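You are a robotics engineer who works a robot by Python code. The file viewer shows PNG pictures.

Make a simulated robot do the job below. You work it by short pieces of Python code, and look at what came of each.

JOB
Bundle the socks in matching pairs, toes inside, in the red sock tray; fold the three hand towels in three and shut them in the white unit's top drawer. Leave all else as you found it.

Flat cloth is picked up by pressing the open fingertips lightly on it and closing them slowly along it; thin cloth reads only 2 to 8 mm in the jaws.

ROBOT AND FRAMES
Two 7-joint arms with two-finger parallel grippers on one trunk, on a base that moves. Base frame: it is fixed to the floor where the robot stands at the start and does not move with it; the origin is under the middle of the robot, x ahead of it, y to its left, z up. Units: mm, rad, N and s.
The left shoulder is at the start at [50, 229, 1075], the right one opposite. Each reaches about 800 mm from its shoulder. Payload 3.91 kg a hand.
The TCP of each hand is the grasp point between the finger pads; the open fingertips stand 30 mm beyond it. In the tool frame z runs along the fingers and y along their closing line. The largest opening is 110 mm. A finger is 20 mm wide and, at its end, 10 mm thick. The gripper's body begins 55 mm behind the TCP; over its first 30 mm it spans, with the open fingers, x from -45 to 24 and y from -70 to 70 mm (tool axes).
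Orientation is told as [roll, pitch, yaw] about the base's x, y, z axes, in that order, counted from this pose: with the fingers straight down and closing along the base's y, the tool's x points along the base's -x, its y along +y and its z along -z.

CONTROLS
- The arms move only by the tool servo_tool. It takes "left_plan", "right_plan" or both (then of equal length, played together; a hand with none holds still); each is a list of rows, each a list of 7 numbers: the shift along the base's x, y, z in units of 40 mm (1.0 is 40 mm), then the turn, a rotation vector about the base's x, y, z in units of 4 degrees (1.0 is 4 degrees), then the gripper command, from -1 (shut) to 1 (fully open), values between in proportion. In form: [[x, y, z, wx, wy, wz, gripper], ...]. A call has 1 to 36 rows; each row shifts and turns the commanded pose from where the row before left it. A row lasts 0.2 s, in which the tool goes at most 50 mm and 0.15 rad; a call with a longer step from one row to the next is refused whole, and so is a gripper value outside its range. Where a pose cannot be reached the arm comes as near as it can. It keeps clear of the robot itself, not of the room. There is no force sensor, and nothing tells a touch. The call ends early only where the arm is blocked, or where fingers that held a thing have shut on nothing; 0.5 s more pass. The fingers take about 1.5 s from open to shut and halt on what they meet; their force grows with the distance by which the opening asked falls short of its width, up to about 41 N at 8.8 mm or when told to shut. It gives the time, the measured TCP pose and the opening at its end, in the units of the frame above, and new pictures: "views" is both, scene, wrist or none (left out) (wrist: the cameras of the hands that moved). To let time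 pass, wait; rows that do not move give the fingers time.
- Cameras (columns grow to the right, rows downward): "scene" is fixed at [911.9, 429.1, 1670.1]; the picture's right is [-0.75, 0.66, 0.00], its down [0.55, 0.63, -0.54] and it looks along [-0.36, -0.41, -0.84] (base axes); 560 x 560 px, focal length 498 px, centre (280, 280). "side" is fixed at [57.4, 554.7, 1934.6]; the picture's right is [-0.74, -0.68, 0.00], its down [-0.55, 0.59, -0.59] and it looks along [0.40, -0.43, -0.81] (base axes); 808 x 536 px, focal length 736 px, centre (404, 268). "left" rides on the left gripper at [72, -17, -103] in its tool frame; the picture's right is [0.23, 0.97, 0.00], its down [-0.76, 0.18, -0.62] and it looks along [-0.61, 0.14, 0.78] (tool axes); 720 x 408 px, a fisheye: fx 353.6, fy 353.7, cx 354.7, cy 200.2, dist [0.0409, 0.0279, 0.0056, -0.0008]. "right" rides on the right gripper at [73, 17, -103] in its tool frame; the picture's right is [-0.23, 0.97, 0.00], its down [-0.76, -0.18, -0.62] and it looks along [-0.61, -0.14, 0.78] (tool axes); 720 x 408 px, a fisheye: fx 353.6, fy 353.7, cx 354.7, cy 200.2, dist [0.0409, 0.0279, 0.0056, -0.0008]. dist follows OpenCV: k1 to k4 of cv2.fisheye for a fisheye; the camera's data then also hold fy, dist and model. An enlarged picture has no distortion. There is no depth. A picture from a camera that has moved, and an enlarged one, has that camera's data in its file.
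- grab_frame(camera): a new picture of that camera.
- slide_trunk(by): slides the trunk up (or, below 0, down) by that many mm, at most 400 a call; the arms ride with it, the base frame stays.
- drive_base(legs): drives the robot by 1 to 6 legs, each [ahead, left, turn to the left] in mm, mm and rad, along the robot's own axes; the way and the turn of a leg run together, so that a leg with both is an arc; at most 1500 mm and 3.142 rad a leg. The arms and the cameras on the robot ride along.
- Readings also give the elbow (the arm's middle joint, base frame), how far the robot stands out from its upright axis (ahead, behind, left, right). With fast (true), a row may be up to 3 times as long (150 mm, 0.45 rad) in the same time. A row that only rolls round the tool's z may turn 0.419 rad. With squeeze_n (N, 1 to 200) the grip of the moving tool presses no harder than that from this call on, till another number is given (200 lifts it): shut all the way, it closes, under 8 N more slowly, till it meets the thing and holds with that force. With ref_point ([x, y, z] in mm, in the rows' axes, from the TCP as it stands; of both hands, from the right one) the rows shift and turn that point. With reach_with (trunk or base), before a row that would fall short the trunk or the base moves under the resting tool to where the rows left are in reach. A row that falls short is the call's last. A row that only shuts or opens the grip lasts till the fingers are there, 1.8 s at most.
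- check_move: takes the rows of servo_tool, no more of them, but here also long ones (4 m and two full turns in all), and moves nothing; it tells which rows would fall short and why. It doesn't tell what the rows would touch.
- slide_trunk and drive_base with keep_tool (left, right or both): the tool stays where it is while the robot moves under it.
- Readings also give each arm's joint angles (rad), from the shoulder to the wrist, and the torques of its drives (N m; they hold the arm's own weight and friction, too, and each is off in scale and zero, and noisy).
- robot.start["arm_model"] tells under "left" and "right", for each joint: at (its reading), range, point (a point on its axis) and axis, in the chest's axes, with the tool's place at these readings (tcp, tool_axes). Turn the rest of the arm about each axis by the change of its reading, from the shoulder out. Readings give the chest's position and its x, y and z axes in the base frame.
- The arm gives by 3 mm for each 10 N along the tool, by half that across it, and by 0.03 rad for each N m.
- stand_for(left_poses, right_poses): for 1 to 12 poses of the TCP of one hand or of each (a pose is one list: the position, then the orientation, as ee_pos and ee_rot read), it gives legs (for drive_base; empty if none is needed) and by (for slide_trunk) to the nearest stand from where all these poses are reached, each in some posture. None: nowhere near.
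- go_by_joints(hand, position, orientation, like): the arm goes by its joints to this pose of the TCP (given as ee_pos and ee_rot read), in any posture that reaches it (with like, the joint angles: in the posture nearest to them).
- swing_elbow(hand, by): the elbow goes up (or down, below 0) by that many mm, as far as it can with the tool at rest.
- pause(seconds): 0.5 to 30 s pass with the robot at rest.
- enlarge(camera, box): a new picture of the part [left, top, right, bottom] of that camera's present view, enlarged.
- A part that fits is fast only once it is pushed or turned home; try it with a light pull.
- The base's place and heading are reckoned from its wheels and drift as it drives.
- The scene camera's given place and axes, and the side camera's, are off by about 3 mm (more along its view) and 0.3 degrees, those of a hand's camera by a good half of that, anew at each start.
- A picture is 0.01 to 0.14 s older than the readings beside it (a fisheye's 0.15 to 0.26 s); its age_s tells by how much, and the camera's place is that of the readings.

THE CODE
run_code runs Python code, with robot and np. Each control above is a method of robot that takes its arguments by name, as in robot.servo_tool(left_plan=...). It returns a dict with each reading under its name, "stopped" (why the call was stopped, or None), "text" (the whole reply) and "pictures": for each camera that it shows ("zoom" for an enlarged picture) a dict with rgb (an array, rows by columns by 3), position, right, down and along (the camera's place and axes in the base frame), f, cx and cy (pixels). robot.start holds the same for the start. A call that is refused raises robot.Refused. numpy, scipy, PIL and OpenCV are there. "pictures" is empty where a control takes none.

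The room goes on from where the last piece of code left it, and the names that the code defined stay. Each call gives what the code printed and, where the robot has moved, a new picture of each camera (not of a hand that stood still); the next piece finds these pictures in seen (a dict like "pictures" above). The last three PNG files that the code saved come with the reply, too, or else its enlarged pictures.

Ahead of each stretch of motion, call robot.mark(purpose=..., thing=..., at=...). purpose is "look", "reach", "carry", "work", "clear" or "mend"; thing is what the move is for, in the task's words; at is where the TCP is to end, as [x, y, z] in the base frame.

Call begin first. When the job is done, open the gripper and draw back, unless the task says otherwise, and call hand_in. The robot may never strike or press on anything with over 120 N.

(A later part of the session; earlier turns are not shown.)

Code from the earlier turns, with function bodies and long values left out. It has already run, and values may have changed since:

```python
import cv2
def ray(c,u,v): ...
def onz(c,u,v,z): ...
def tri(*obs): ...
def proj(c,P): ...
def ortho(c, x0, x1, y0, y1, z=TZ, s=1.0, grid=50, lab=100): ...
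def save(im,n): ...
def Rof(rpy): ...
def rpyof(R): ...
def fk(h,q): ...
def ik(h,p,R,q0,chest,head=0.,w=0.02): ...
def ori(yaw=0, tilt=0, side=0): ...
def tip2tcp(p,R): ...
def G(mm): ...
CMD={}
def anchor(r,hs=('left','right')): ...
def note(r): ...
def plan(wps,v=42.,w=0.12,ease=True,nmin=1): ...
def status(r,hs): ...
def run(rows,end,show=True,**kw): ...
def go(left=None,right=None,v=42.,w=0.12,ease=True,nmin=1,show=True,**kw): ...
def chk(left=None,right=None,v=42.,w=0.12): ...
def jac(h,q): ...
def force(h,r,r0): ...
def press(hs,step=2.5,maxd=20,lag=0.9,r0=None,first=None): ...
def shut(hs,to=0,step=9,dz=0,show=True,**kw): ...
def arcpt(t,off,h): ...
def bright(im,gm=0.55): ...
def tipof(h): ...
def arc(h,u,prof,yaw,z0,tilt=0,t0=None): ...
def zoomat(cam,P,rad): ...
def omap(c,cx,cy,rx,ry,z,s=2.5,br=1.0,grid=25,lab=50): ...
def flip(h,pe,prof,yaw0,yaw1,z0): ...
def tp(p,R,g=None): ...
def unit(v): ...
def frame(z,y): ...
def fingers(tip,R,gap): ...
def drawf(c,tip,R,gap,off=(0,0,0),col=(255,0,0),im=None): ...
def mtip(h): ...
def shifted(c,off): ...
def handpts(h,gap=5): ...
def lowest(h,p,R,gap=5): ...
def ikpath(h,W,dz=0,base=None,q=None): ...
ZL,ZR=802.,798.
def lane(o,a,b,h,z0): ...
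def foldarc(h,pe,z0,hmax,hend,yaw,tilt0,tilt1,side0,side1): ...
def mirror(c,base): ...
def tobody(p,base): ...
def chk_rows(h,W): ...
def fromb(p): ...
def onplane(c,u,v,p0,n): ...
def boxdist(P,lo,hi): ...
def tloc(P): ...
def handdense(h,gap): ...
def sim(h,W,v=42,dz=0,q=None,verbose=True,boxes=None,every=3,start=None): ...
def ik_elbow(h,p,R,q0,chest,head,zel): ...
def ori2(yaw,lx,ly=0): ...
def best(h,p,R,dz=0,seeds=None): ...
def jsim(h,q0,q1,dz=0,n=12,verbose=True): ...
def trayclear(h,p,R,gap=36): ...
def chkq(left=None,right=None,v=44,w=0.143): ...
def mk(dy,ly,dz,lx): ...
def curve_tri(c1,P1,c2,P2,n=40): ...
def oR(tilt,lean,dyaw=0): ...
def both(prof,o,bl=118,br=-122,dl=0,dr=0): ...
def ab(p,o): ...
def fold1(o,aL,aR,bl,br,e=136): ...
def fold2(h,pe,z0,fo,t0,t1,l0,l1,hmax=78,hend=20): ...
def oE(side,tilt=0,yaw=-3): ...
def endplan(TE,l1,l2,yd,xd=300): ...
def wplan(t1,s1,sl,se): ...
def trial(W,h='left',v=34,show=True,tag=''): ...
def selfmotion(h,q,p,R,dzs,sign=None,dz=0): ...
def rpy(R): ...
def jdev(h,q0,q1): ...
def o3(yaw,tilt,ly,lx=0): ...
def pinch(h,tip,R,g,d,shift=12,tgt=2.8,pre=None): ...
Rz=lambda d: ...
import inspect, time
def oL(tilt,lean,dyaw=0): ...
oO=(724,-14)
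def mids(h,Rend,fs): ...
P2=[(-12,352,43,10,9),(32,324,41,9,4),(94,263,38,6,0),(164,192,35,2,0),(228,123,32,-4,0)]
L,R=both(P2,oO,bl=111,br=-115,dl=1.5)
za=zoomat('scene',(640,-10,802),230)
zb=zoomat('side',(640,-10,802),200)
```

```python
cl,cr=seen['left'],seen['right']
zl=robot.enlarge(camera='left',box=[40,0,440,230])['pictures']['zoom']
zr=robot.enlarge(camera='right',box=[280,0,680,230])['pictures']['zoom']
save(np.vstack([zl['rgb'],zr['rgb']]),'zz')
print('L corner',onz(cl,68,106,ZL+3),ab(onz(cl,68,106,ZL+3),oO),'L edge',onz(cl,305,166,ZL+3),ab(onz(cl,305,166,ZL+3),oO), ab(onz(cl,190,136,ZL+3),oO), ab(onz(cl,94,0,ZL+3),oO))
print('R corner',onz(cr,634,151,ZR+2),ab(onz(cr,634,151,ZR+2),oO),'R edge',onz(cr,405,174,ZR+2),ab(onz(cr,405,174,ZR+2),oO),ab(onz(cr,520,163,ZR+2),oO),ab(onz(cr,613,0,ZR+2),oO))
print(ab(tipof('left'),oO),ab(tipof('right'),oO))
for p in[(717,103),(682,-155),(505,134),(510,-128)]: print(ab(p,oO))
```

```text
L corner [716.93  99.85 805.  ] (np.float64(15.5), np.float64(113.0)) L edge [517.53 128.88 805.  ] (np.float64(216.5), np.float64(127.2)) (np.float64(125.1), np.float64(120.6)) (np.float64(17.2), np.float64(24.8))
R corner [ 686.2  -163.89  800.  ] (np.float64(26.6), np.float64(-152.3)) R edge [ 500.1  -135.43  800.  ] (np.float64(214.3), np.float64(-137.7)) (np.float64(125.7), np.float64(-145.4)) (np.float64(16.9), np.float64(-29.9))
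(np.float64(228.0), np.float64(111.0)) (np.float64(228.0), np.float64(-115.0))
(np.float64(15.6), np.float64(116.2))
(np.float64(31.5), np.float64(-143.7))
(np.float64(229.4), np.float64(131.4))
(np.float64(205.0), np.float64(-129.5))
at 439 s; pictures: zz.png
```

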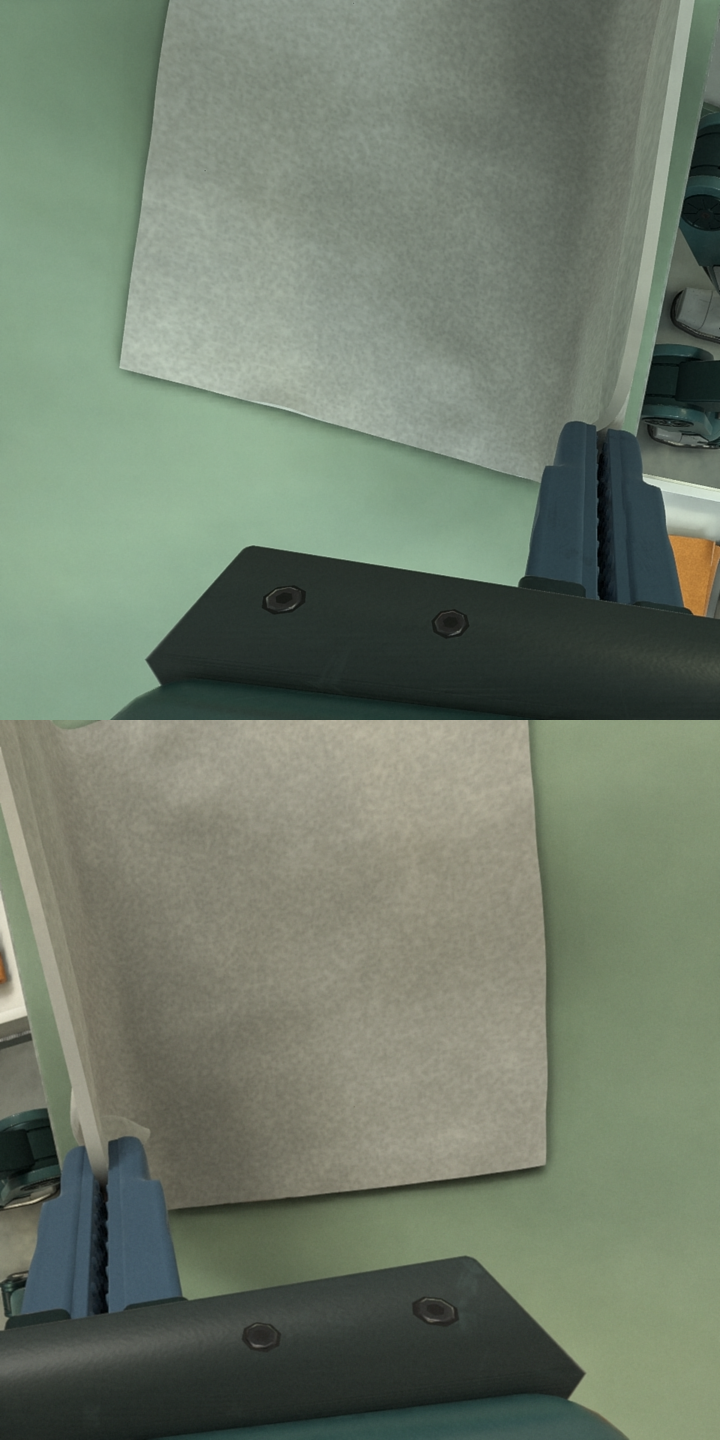

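```python
L,R=fold1(oO,16-3,25+4,107,-118,e=136)
L=[(p+[0,0,1.5],Rr,g) for p,Rr,g in L]
q=sim('left',L,v=26,every=3);sim('right',R,v=26,every=3)
t=chkq(left=L,right=R,v=24,w=0.1);print(t)
if 'every row' in t:
    robot.mark(purpose='work',thing='white hand towel',at=L[-1][0].round().tolist())
    r=go(left=L,right=R,v=22,w=0.1)
    za=zoomat('scene',(620,-10,802),230);zb=zoomat('side',(620,-10,802),200)
    save(omap(za,610,-10,170,190,805,s=2.5),'ma');save(omap(zb,610,-10,170,190,805,s=2.5),'mb')
```

```text
3 [544.02 106.64 890.43] [1.65, 1.25, -1.72, 1.75, -0.96, 1.5, -1.03] 0.0 [ 348.09  357.76 1095.22] {'table': 80, 'unit': 293}
6 [579.85 103.98 829.45] [1.52, 1.0, -1.78, 1.4, -0.92, 1.58, -1.12] 0.0 [ 414.    313.79 1076.17] {'table': 18, 'unit': 231}
7 [583.32 103.74 819.5 ] [1.5, 0.96, -1.79, 1.35, -0.92, 1.59, -1.14] 0.0 [ 421.47  306.8  1071.62] {'table': 8, 'unit': 221}
worst {'table': 8, 'unit': 221} err 0.0 elbow ymin 307
3 [ 519.45 -117.21  885.84] [1.64, 0.42, -1.72, 1.75, -1.07, 1.02, -0.32] 0.0 [ 456.73 -507.78 1105.55] {'table': 75, 'unit': 345}
6 [ 548.07 -119.26  824.66] [1.47, 0.29, -1.73, 1.4, -0.95, 1.19, -0.53] 0.0 [ 469.56 -471.09 1056.4 ] {'table': 13, 'unit': 292}
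7 [ 550.71 -119.47  815.  ] [1.45, 0.27, -1.73, 1.35, -0.94, 1.21, -0.56] 0.0 [ 470.49 -465.24 1049.44] {'table': 3, 'unit': 284}
worst {'table': 3, 'unit': 284} err 0.0 elbow ymin -521
every row is in reach
left pos [597.  115.3 841.8] err [-0.65 -1.03 -0.85] rot err [-0.08 -0.33  0.26] gap 2.2 q [1.52, 0.96, -1.82, 1.35, -0.91, 1.57, -1.14] elb [ 421.  307. 1075.] tq [12.36, 1.03, 4.8, -1.27, 0.36, 0.5, 0.05]
right pos [ 563.5 -133.4  836.8] err [ 0.46  0.64 -1.34] rot err [ 0.02 -0.23 -0.62] gap 2.6 q [1.46, 0.28, -1.75, 1.36, -0.93, 1.19, -0.56] elb [ 471. -466. 1052.] tq [15.48, 1.62, 6.27, 0.59, 0.37, 0.16, -0.06]
t 441.4 chest [143.0, -145.3, 1089.8] stopped None
at 441 s; pictures: scene, right, left, side, ma.png, mb.png
```

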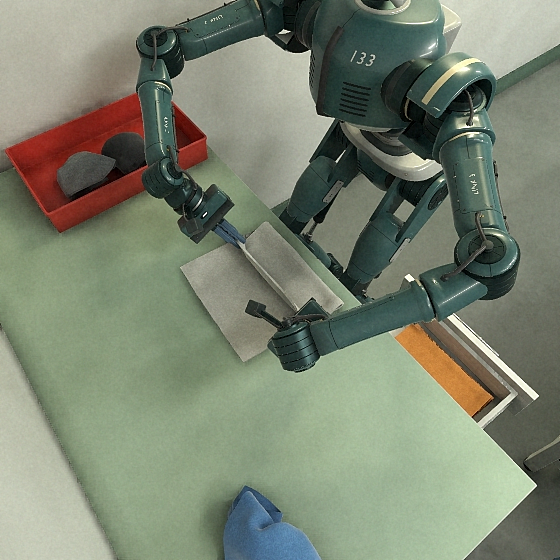

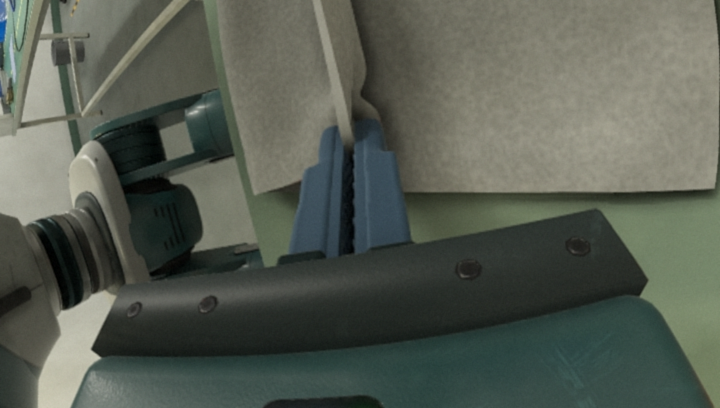

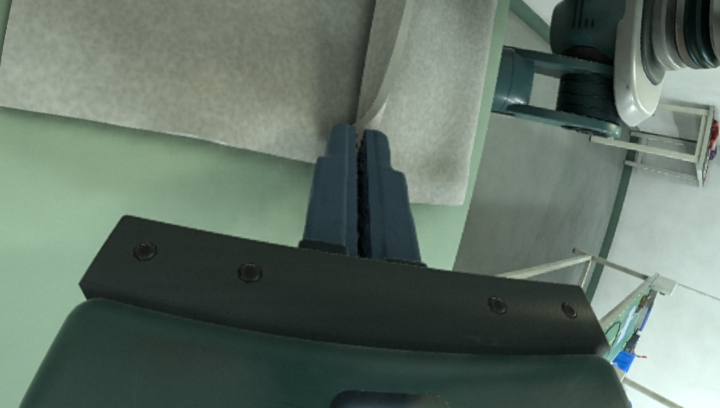

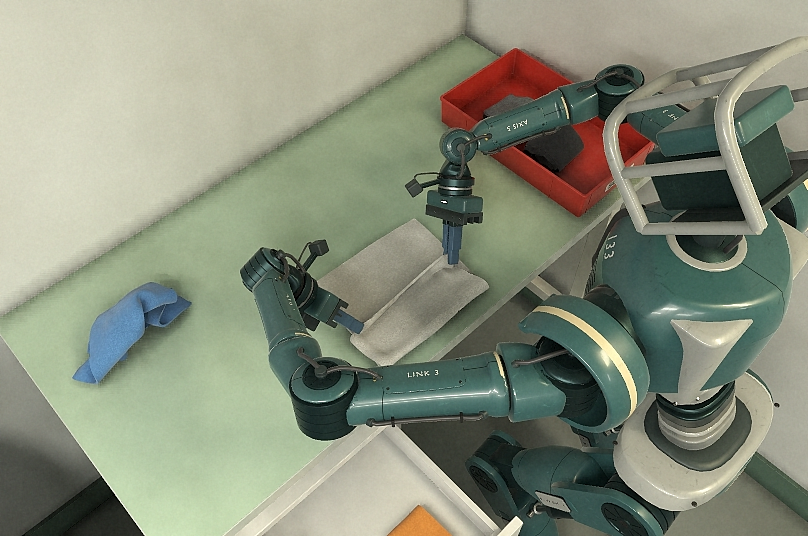

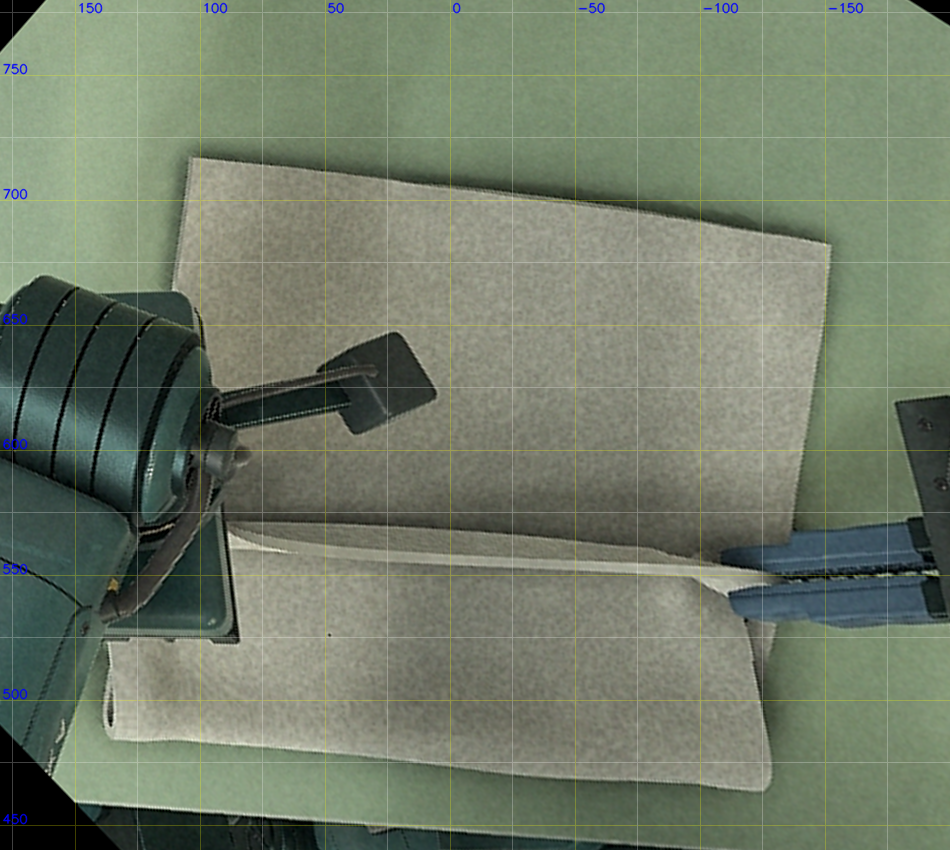

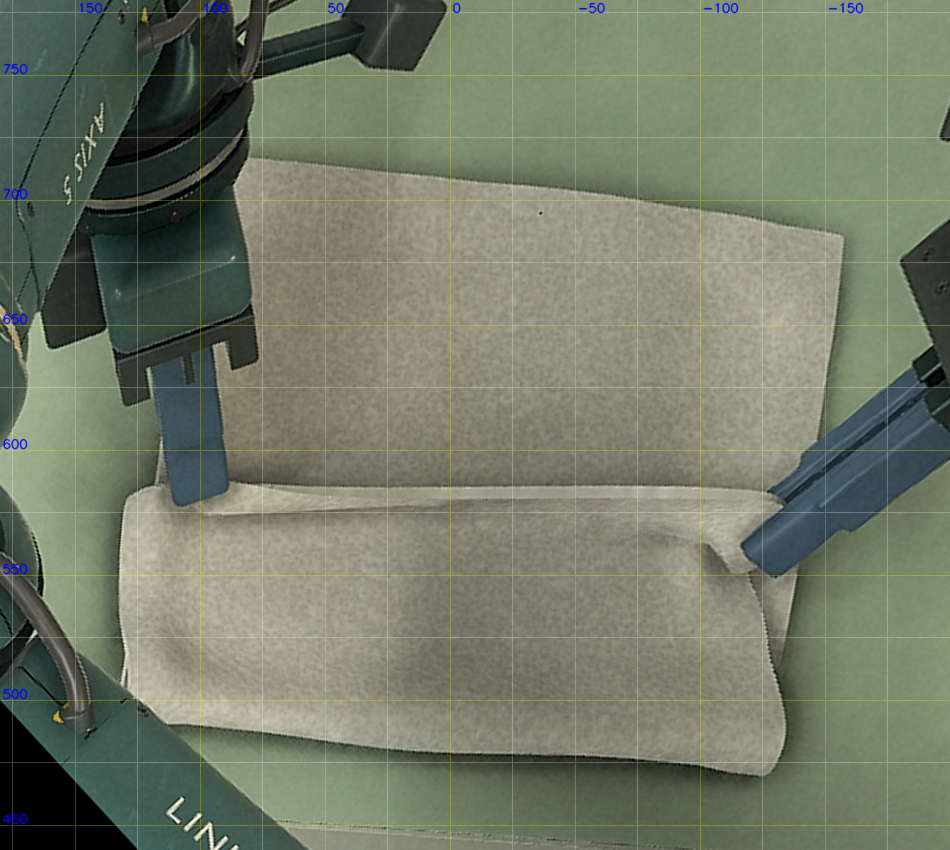

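```python
PLa=[(172,56,28,-25,107),(204,98,30,-16,109),(228,122,31,-8,110),(212,113,31,-12,109),(184,84,30,-19,108),(160,47,28,-26,106),(142,18,27,-30,105)]
PRa=[(188,56,28,-25,-118),(220,93,30,-16,-116),(246,108,31,-8,-115),(232,99,31,-12,-116),(207,74,30,-19,-117),(186,43,28,-26,-118),(171,18,27,-30,-119)]
L=[tp(lane(oO,-a,b,h,ZL),oL(t,l)) for a,h,t,l,b in PLa];R=[tp(lane(oO,-a,b,h,ZR),oR(t,l)) for a,h,t,l,b in PRa]
print([round(np.linalg.norm(lane(oO,-x[0],x[4],x[1],0)-lane(oO,-y[0],y[4],y[1],0))) for x,y in zip(PLa,PRa)])
sim('left',L,v=22,verbose=False);sim('right',R,v=22,verbose=False)
t=chkq(left=L,right=R,v=22,w=0.1);print(t)
if 'every row' in t:
    robot.mark(purpose='mend',thing='white hand towel',at=L[-1][0].round().tolist())
    r=go(left=L,right=R,v=[24,24,16,14,22,22,20],w=0.1)
    za=zoomat('scene',(620,-10,802),230);zb=zoomat('side',(620,-10,802),200)
    save(omap(za,610,-10,170,190,805,s=2.5),'ma');save(omap(zb,610,-10,170,190,805,s=2.5),'mb')
```

```text
[226, 226, 226, 226, 226, 226, 226]
worst {'table': 8, 'unit': 221} err 0.0 elbow ymin 301
worst {'table': 4, 'unit': 285} err 0.0 elbow ymin -519
every row is in reach
left pos [603.9 113.1 842.6] err [-0.58 -0.72 -0.55] rot err [-0.09 -0.22  0.5 ] gap 2.2 q [1.52, 0.94, -1.82, 1.32, -0.9, 1.58, -1.15] elb [ 426.  302. 1074.] tq [13.49, 1.59, 5.24, -0.72, 0.36, 0.41, 0.06]
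right pos [ 558.  -134.2  838.2] err [ 1.01  0.4  -0.94] rot err [ 0.01 -0.06 -0.5 ] gap 2.6 q [1.46, 0.29, -1.75, 1.39, -0.93, 1.18, -0.54] elb [ 470. -469. 1053.] tq [15.21, 2.12, 6.17, 0.97, 0.38, 0.1, 0.01]
t 445.1 chest [143.3, -145.2, 1088.8] stopped None
at 445 s; pictures: scene, right, left, side, ma.png, mb.png
```

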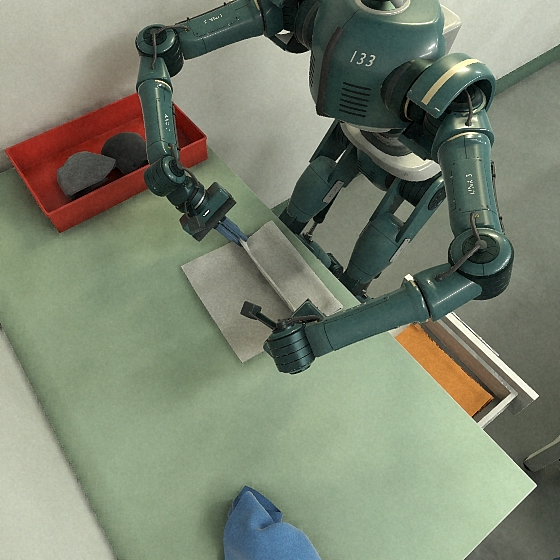

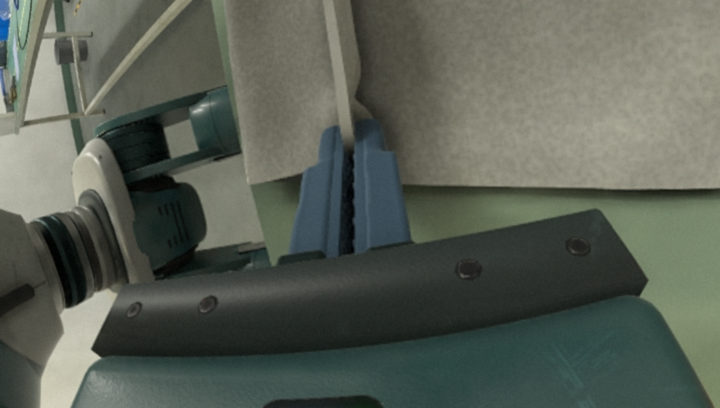

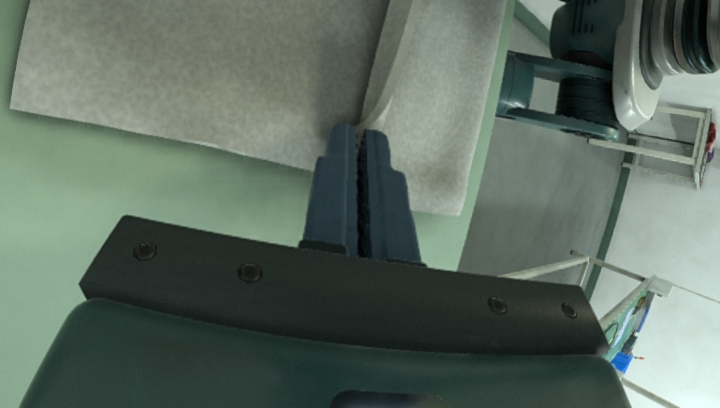

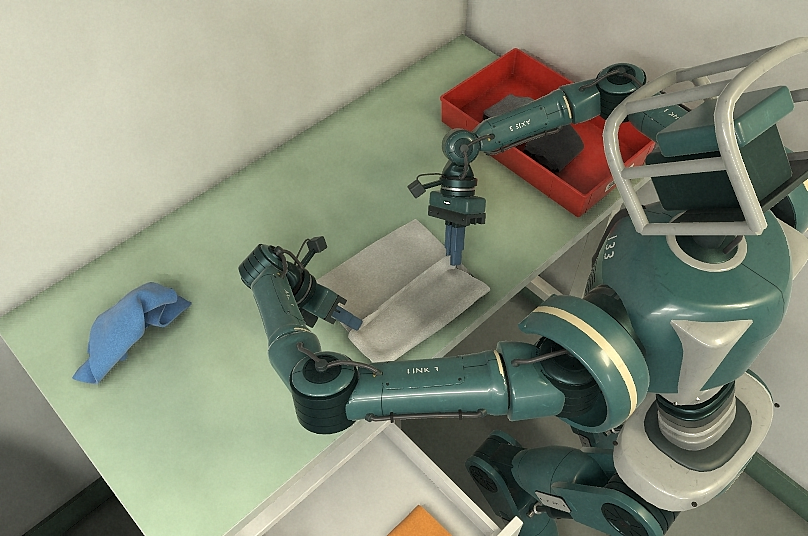

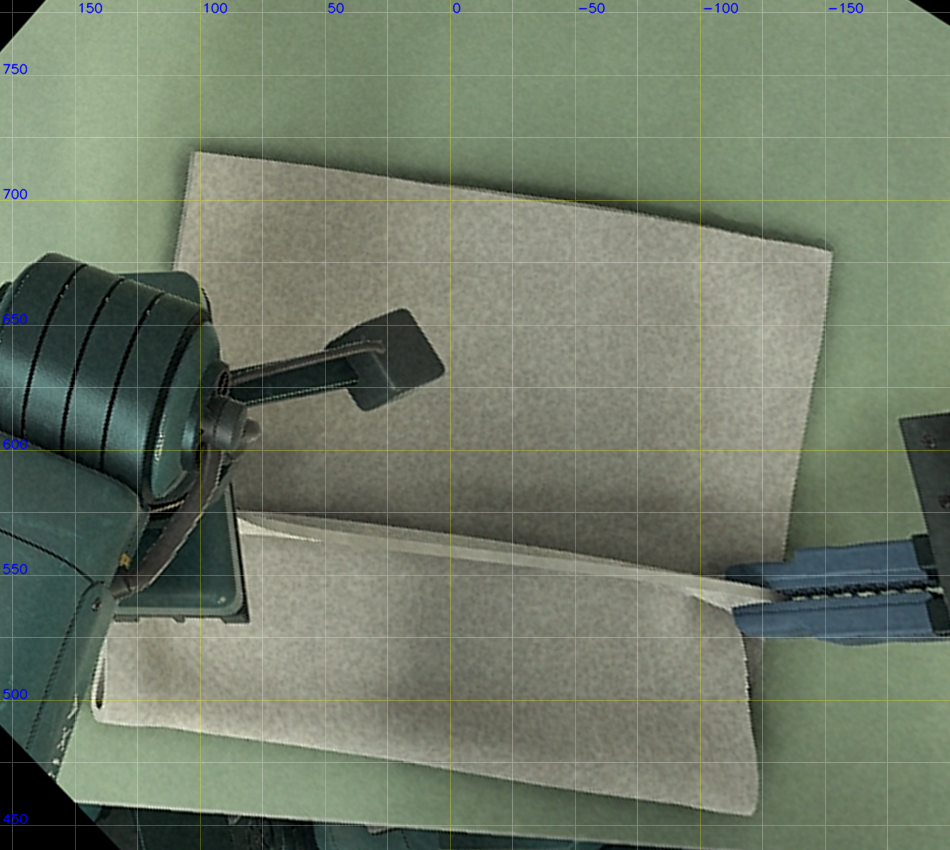

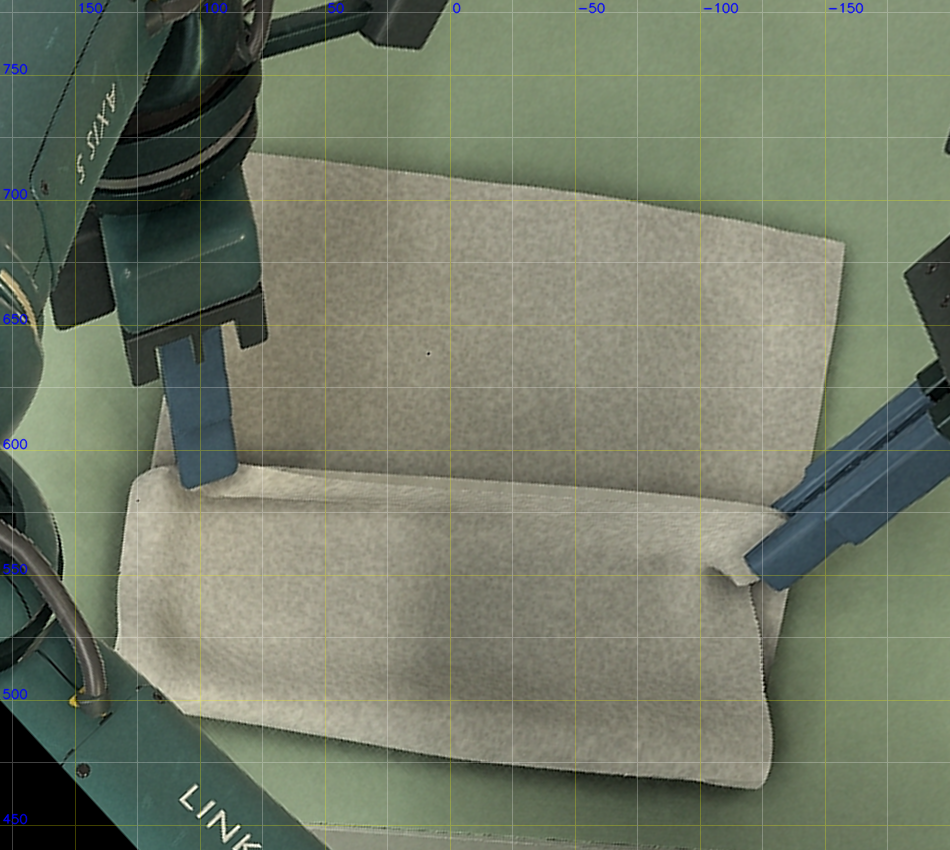

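```python
th=np.radians(-8.5);U2=np.array([np.cos(th),np.sin(th),0]);V2=np.array([-np.sin(th),np.cos(th),0]);Z=np.array([0,0,1.])
tl,tr=tipof('left'),tipof('right')
RLp=oL(0,-4,-3);RRp=oR(14,-4,3)
hl=np.array([700.5,84.6,ZL+1.5]);hr=np.array([671,-141,ZR])
sl=U2*6-V2*5;sr=U2*9-V2*5
L1=[tp(tl+sl,CMD['left'][1],G(0)),tp(tl+sl+U2*2+Z*5,CMD['left'][1],G(19)),tp(tl+sl+U2*28+Z*5,CMD['left'][1],G(19))]
R1=[tp(tr+sr,CMD['right'][1],G(0)),tp(tr+sr+U2*2+Z*5,CMD['right'][1],G(19)),tp(tr+sr+U2*32+Z*5,CMD['right'][1],G(19))]
L2=[tp(tl+sl+U2*56+Z*24,oL(18,-22,-1),G(26)),tp(hl+Z*26,RLp,G(36))]
R2=[tp(tr+sr+U2*60+Z*24,oR(22,-22,1),G(26)),tp(hr+Z*26,RRp,G(36))]
sim('left',L1+L2,v=22,every=4);sim('right',R1+R2,v=22,every=4)
t=chkq(left=L1+L2,right=R1+R2,v=22,w=0.1);print(t)
if 'every row' in t:
    robot.mark(purpose='clear',thing='white hand towel',at=L1[-1][0].round().tolist())
    r=go(left=L1,right=R1,v=[6,1.8,10],w=0.1,ease=False,show=False,views='wrist')
    save(np.vstack([r['pictures']['left']['rgb'],r['pictures']['right']['rgb']]),'w')
```

```text
4 [646.33  87.67 842.69] [1.6, 0.78, -1.83, 1.16, -0.99, 1.62, -1.18] 0.0 [ 460.82  263.82 1091.28] {'table': 28, 'unit': 241}
8 [696.01  84.47 832.69] [1.7, 0.71, -1.91, 1.3, -1.32, 1.42, -1.07] 0.0 [ 470.98  247.45 1113.4 ] {'table': 27, 'unit': 240}
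9 [700.5  84.6 829.5] [1.7, 0.71, -1.92, 1.32, -1.37, 1.4, -1.05] 0.0 [ 471.77  246.07 1114.4 ] {'table': 25, 'unit': 238}
worst {'table': 8, 'unit': 221} err 0.0 elbow ymin 246
4 [ 606.68 -134.44  838.29] [1.54, 0.2, -1.74, 1.17, -0.96, 1.31, -0.64] 0.0 [ 478.62 -443.18 1076.11] {'table': 23, 'unit': 306}
8 [ 671. -141.  824.] [1.63, 0.1, -1.86, 1.12, -1.19, 1.18, -0.59] 0.0 [ 483.52 -413.94 1101.29] {'table': 17, 'unit': 300}
worst {'table': 4, 'unit': 289} err 0.0 elbow ymin -469
every row is in reach
at 447 s; pictures: scene, right, left, side, w.png
```

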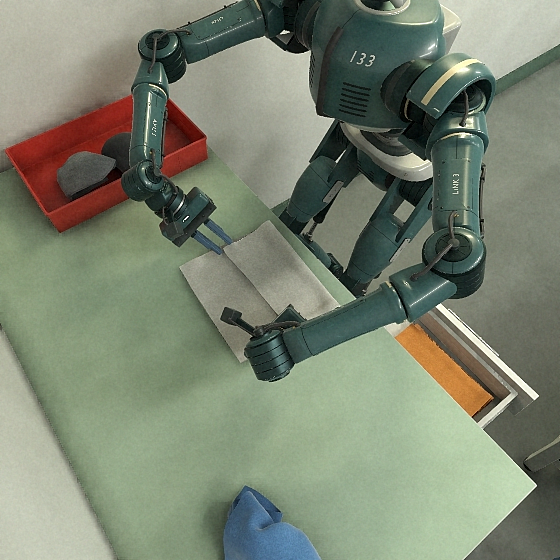

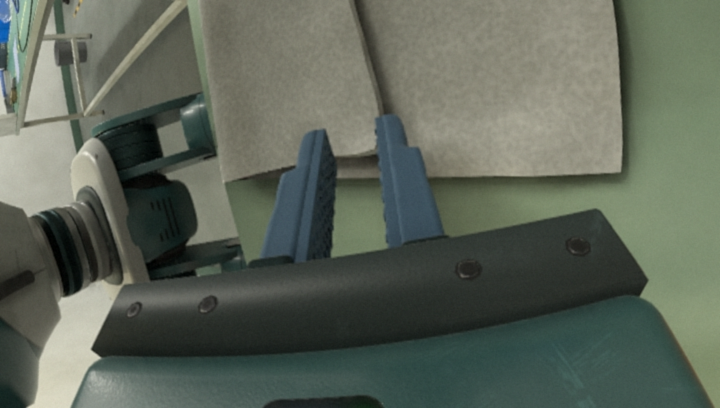

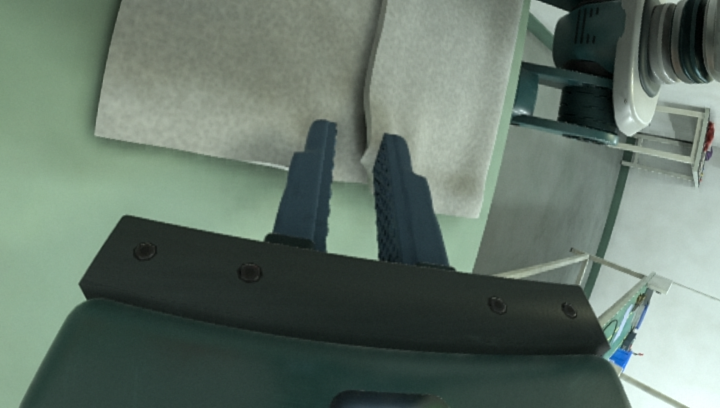

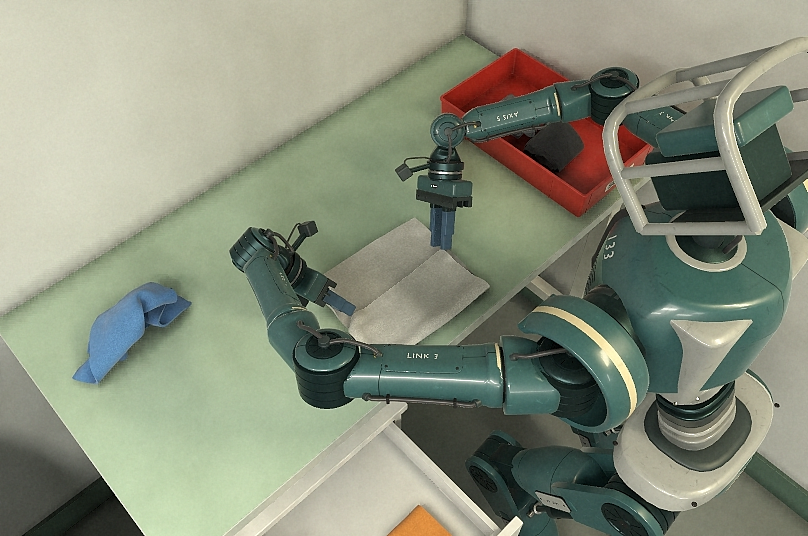

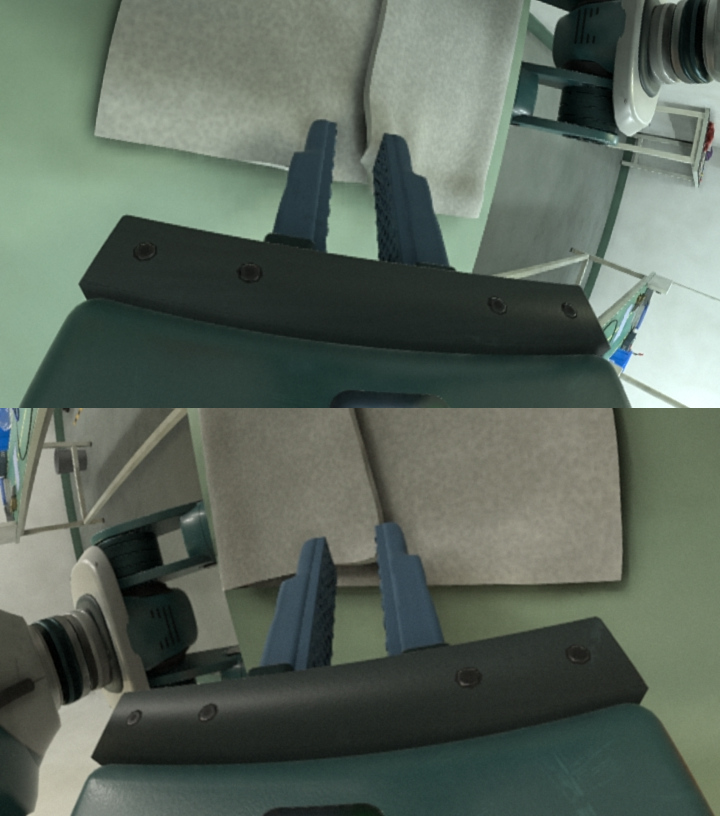

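```python
cl,cr=seen['left'],seen['right']
cL=onz(cl,94,135,ZL+4);cR=onz(cr,622,173,ZR+3);print(cL,cR)
print('flap edge L',onz(cl,365,100,ZL+8),onz(cl,383,0,ZL+8),'R',onz(cr,380,100,ZR+7),onz(cr,353,0,ZR+7))
print('fold L',onz(cl,480,218,ZL+6),'R',onz(cr,223,181,ZR+5))
hl=np.r_[(cL-16*U2-18*V2)[:2],ZL+1.5];hr=np.r_[(cR-15*U2+21*V2)[:2],ZR];print(hl,hr)
L2[-1]=tp(hl+Z*24,RLp,G(36));R2[-1]=tp(hr+Z*24,RRp,G(36))
robot.mark(purpose='reach',thing='white hand towel',at=tip2tcp(hl,RLp).round().tolist())
r=go(left=L2,right=R2,v=24,w=0.11,views='wrist')
ims=[]
for h,t_,R_ in(('left',hl,RLp),('right',hr,RRp)):
    z=robot.enlarge(camera=h,box=[230,20,490,230])['pictures']['zoom'];ims.append(drawf(z,t_,R_,36))
save(np.hstack(ims),'w')
```

```text
[723.59  94.67 806.  ] [ 685.58 -164.7   801.  ]
flap edge L [608.78  70.07 810.  ] [607.09  19.46 810.  ] R [ 594.1 -114.3  805. ] [595.31 -65.03 805.  ]
fold L [484.59 136.65 808.  ] R [ 447.69 -127.53  803.  ]
[705.1   79.24 803.5 ] [ 673.84 -141.72  798.  ]
left pos [707.3  78.6 856.6] err [ 0.11 -0.48 -0.83] rot err [-0.38 -0.05  0.1 ] gap 35.4 q [1.7, 0.68, -1.93, 1.29, -1.35, 1.39, -1.05] elb [ 475.  240. 1113.] tq [15.09, 0.09, 5.61, -1.51, 0.16, 0.1, -0.02]
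right pos [ 676.5 -149.1  851. ] err [ 1.54 -0.03 -0.06] rot err [ 0.07  0.11 -0.1 ] gap 35.6 q [1.63, 0.09, -1.87, 1.09, -1.18, 1.17, -0.61] elb [ 484. -411. 1101.] tq [16.54, 2.25, 5.81, -0.4, 0.09, -0.11, -0.04]
t 449.4 chest [143.3, -145.2, 1088.7] stopped None
at 449 s; pictures: scene, right, left, side, w.png
```

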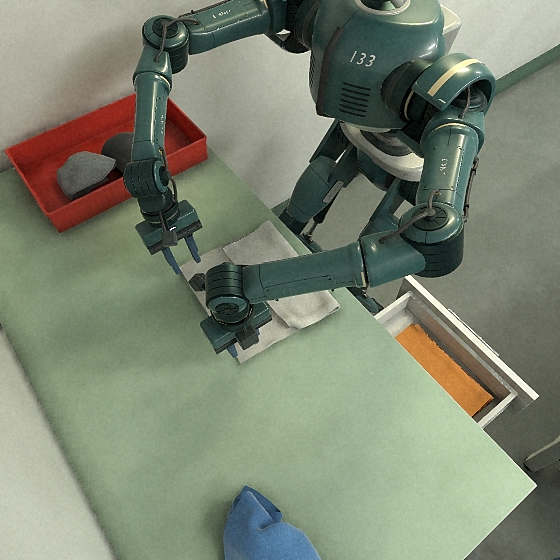

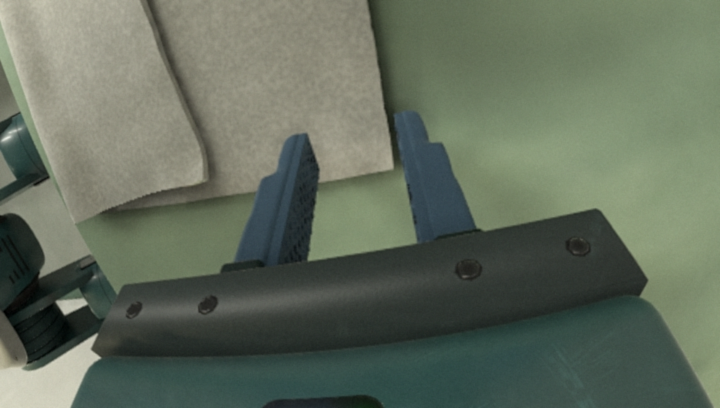

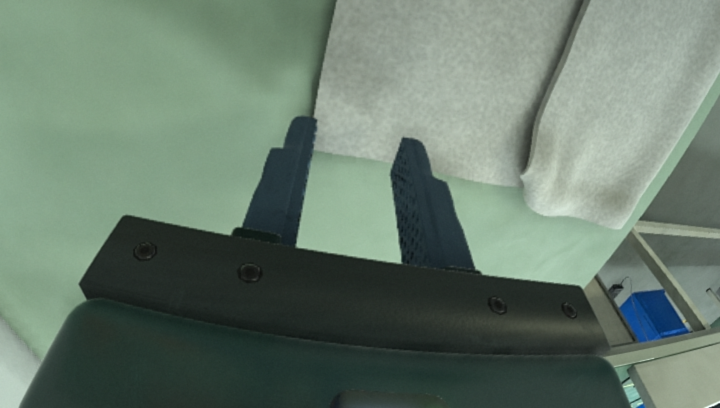

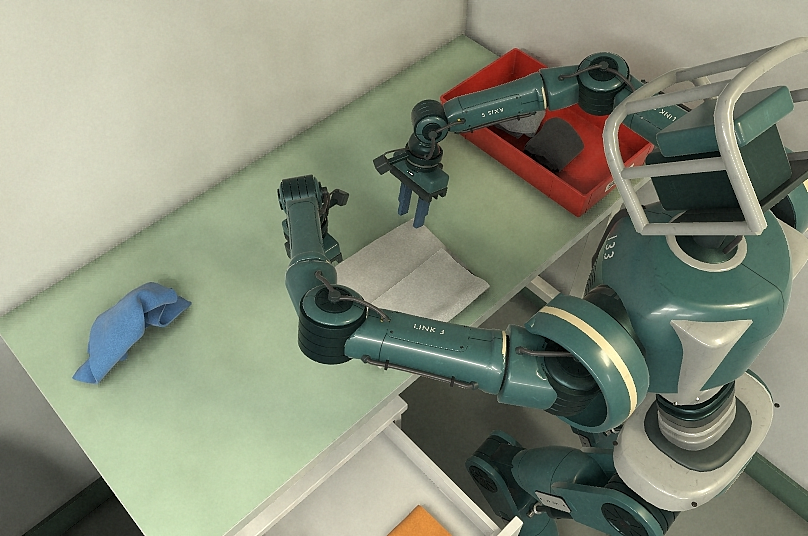

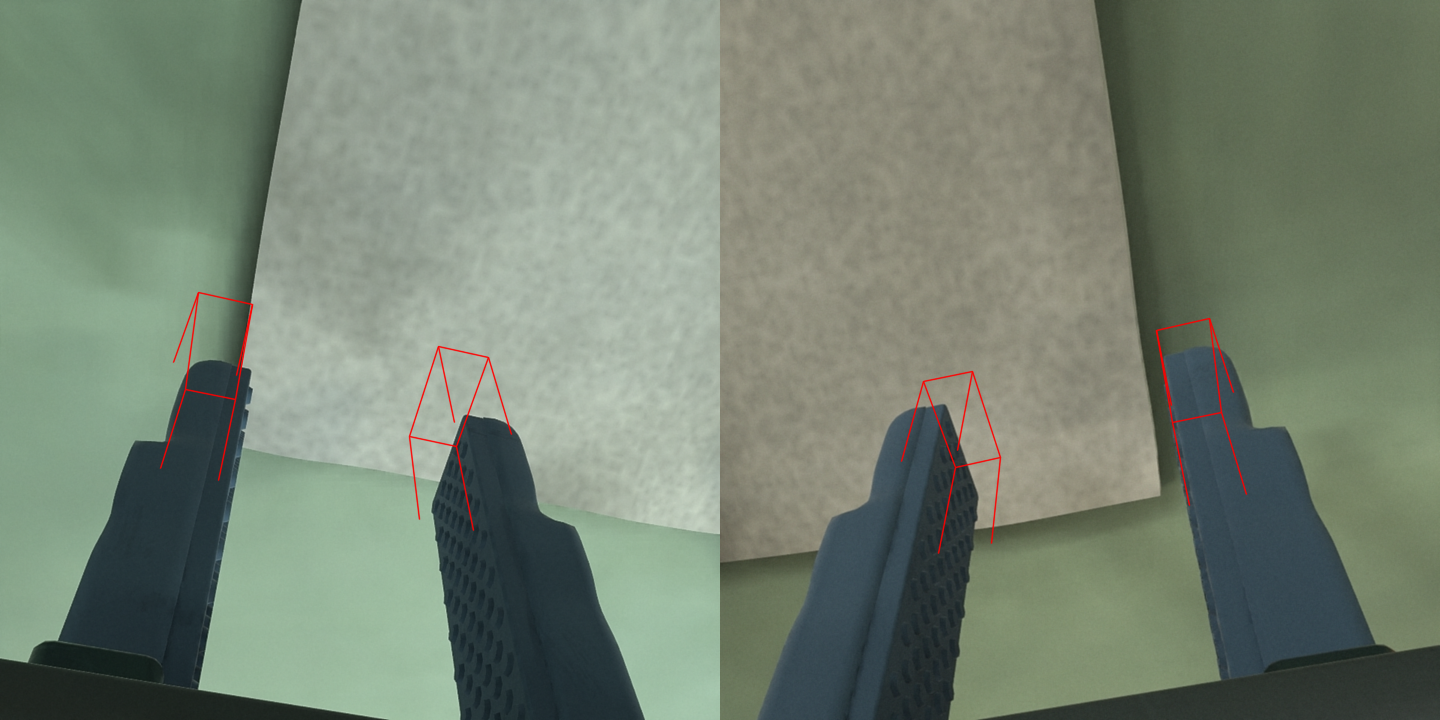

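```python
def pinch2(tl,Rl,tr,Rr,g,d,shift=12,tgt=2.8):
    r=go(left=[tp(tl,Rl,G(g))],right=[tp(tr,Rr,G(g))],v=9,views='wrist')
    im0=np.hstack([r['pictures'][h]['rgb'][40:260,220:500] for h in('left','right')]);W={}
    for h in('left','right'):
        e=np.array(r[h+'_ee_pos'])-CMD[h][0];dz=float(np.clip(e[2]-tgt,-3,1.5));a=CMD[h][0].copy();print(h,'dz',dz)
        W[h]=[(a+d*2.4+[0,0,dz],None,G(g-6)),(a+d*shift+[0,0,dz],None,G(3)),(None,None,G(0))]
    r=go(**W,v=2.4,ease=False,views='wrist')
    z=np.hstack([cv2.resize(bright(robot.enlarge(camera=h,box=[275,60,445,230])['pictures']['zoom']['rgb'],1.2),(560,560)) for h in('left','right')])
    save(np.vstack([cv2.resize(im0,(1120,440)),z]),'z1');return r
hl2=hl+U2*3-Z*2;hr2=hr-Z*1
robot.mark(purpose='reach',thing='white hand towel',at=tip2tcp(hl2,RLp).round().tolist())
r=pinch2(hl2,RLp,hr2,RRp,36,-U2)
```

```text
left pos [709.8  78.3 834.4] err [-0.36 -0.34  2.97] rot err [-0.16 -0.6   0.1 ] gap 35.2 q [1.65, 0.67, -1.93, 1.26, -1.38, 1.34, -1.06] elb [ 479.  236. 1102.] tq [12.29, -0.17, 3.77, -1.12, -0.22, -0.25, 0.05]
right pos [ 676.3 -148.7  828.5] err [1.34 0.37 2.44] rot err [ 0.12  0.11 -0.1 ] gap 35.6 q [1.58, 0.08, -1.88, 1.06, -1.2, 1.14, -0.62] elb [ 485. -407. 1087.] tq [13.76, 1.18, 4.36, -0.42, 0.05, 0.11, -0.09]
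t 450.8 chest [142.3, -145.4, 1089.1] stopped None
left dz 0.1730845764403286
right dz -0.36407062878349716
left pos [698.3  79.3 834. ] err [ 0.01 -1.11  2.4 ] rot err [-0.33 -0.58 -0.13] gap 4.2 q [1.66, 0.7, -1.93, 1.33, -1.39, 1.33, -1.03] elb [ 473.  245. 1103.] tq [12.46, 0.51, 3.77, -0.63, 0.15, 0.21, -0.01]
right pos [ 665.1 -146.7  829.4] err [2.01 0.6  3.7 ] rot err [ 0.43 -0.16 -0.5 ] gap 4.2 q [1.6, 0.11, -1.89, 1.15, -1.21, 1.12, -0.56] elb [ 484. -416. 1091.] tq [12.8, 0.72, 3.63, -0.43, -0.04, 0.2, -0.11]
t 452.7 chest [142.5, -145.3, 1088.9] stopped None
at 453 s; pictures: scene, right, left, side, z1.png
```

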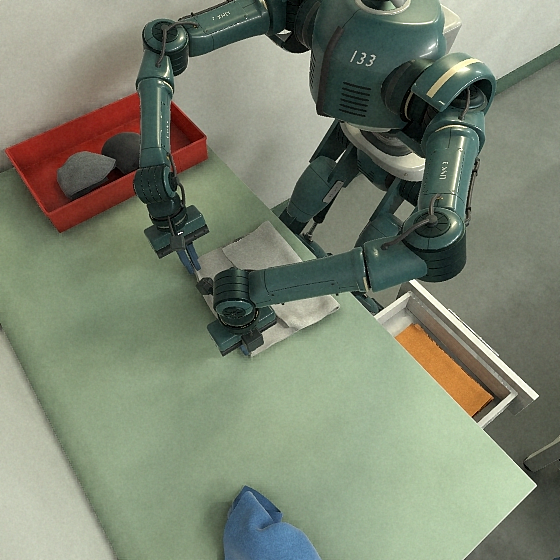

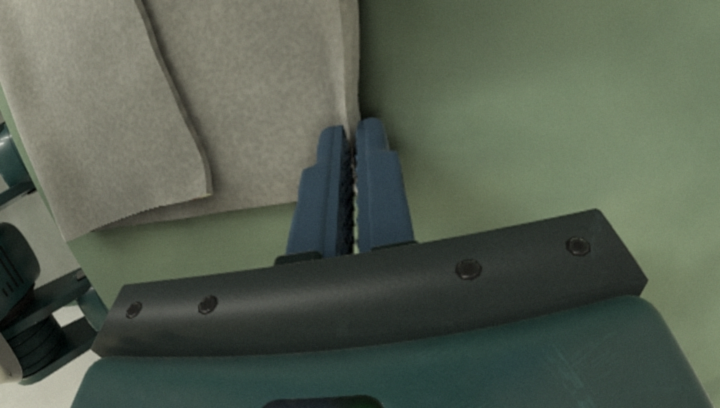

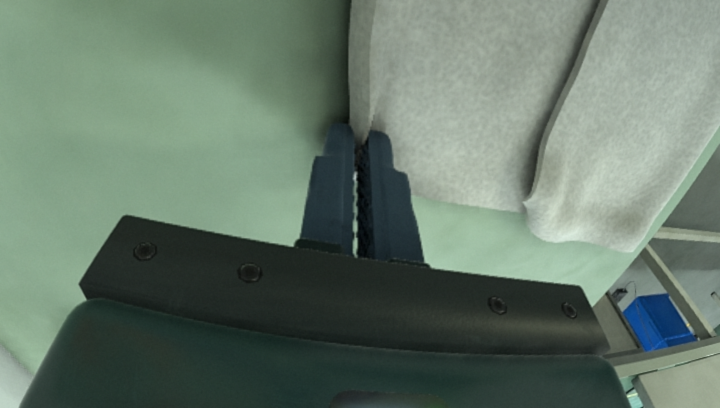

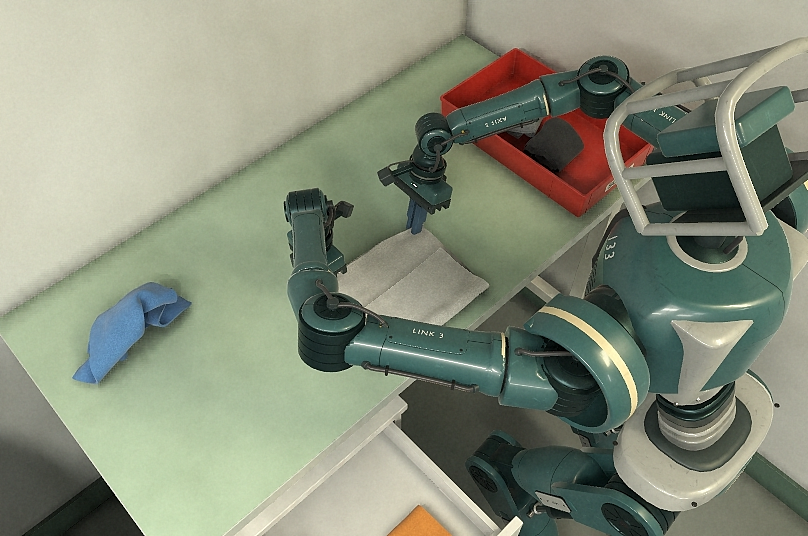

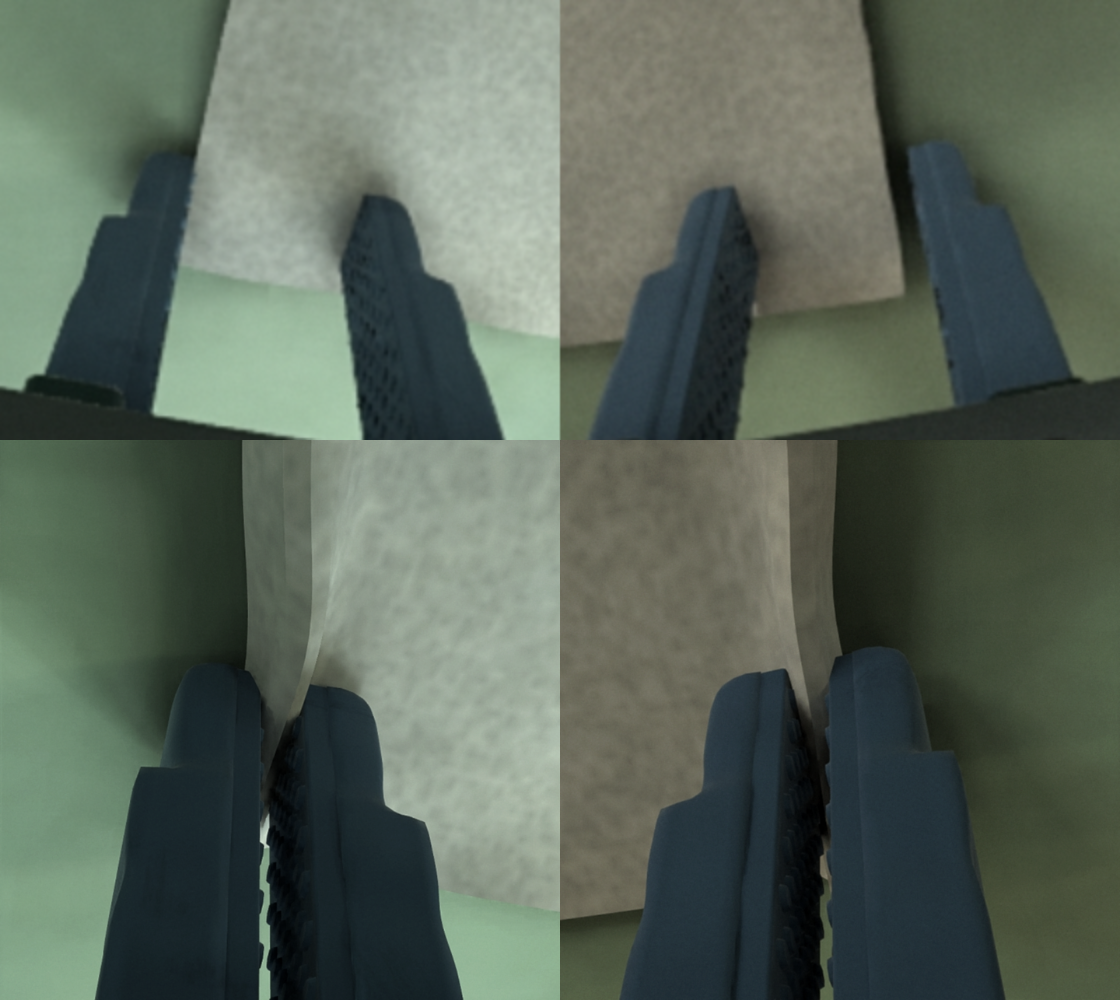

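```python
za=zoomat('scene',(580,-10,802),200);zb=zoomat('side',(580,-10,802),170)
save(omap(za,590,-10,160,190,808,s=2.5),'ma');save(omap(zb,590,-10,160,190,808,s=2.5),'mb')
cl,cr=seen['left'],seen['right']
print('L flap',onz(cl,527,203,ZL+9),onz(cl,560,100,ZL+9),onz(cl,603,0,ZL+9),'fold',onz(cl,635,250,ZL+6))
print('R flap',onz(cr,211,195,ZR+7),onz(cr,182,110,ZR+7),onz(cr,142,0,ZR+7),'fold',onz(cr,66,240,ZR+5))
print(tipof('left'),tipof('right'))
```

```text
L flap [604.82 102.41 811.  ] [611.25  45.52 811.  ] [607.5    0.65 811.  ] fold [484.58 143.05 808.  ]
R flap [ 588.33 -138.93  805.  ] [595.16 -96.07 805.  ] [598.86 -41.91 805.  ] fold [ 449.61 -132.01  803.  ]
[696.2   80.57 801.67] [ 661.98 -139.94  796.64]
at 453 s; pictures: ma.png, mb.png
```

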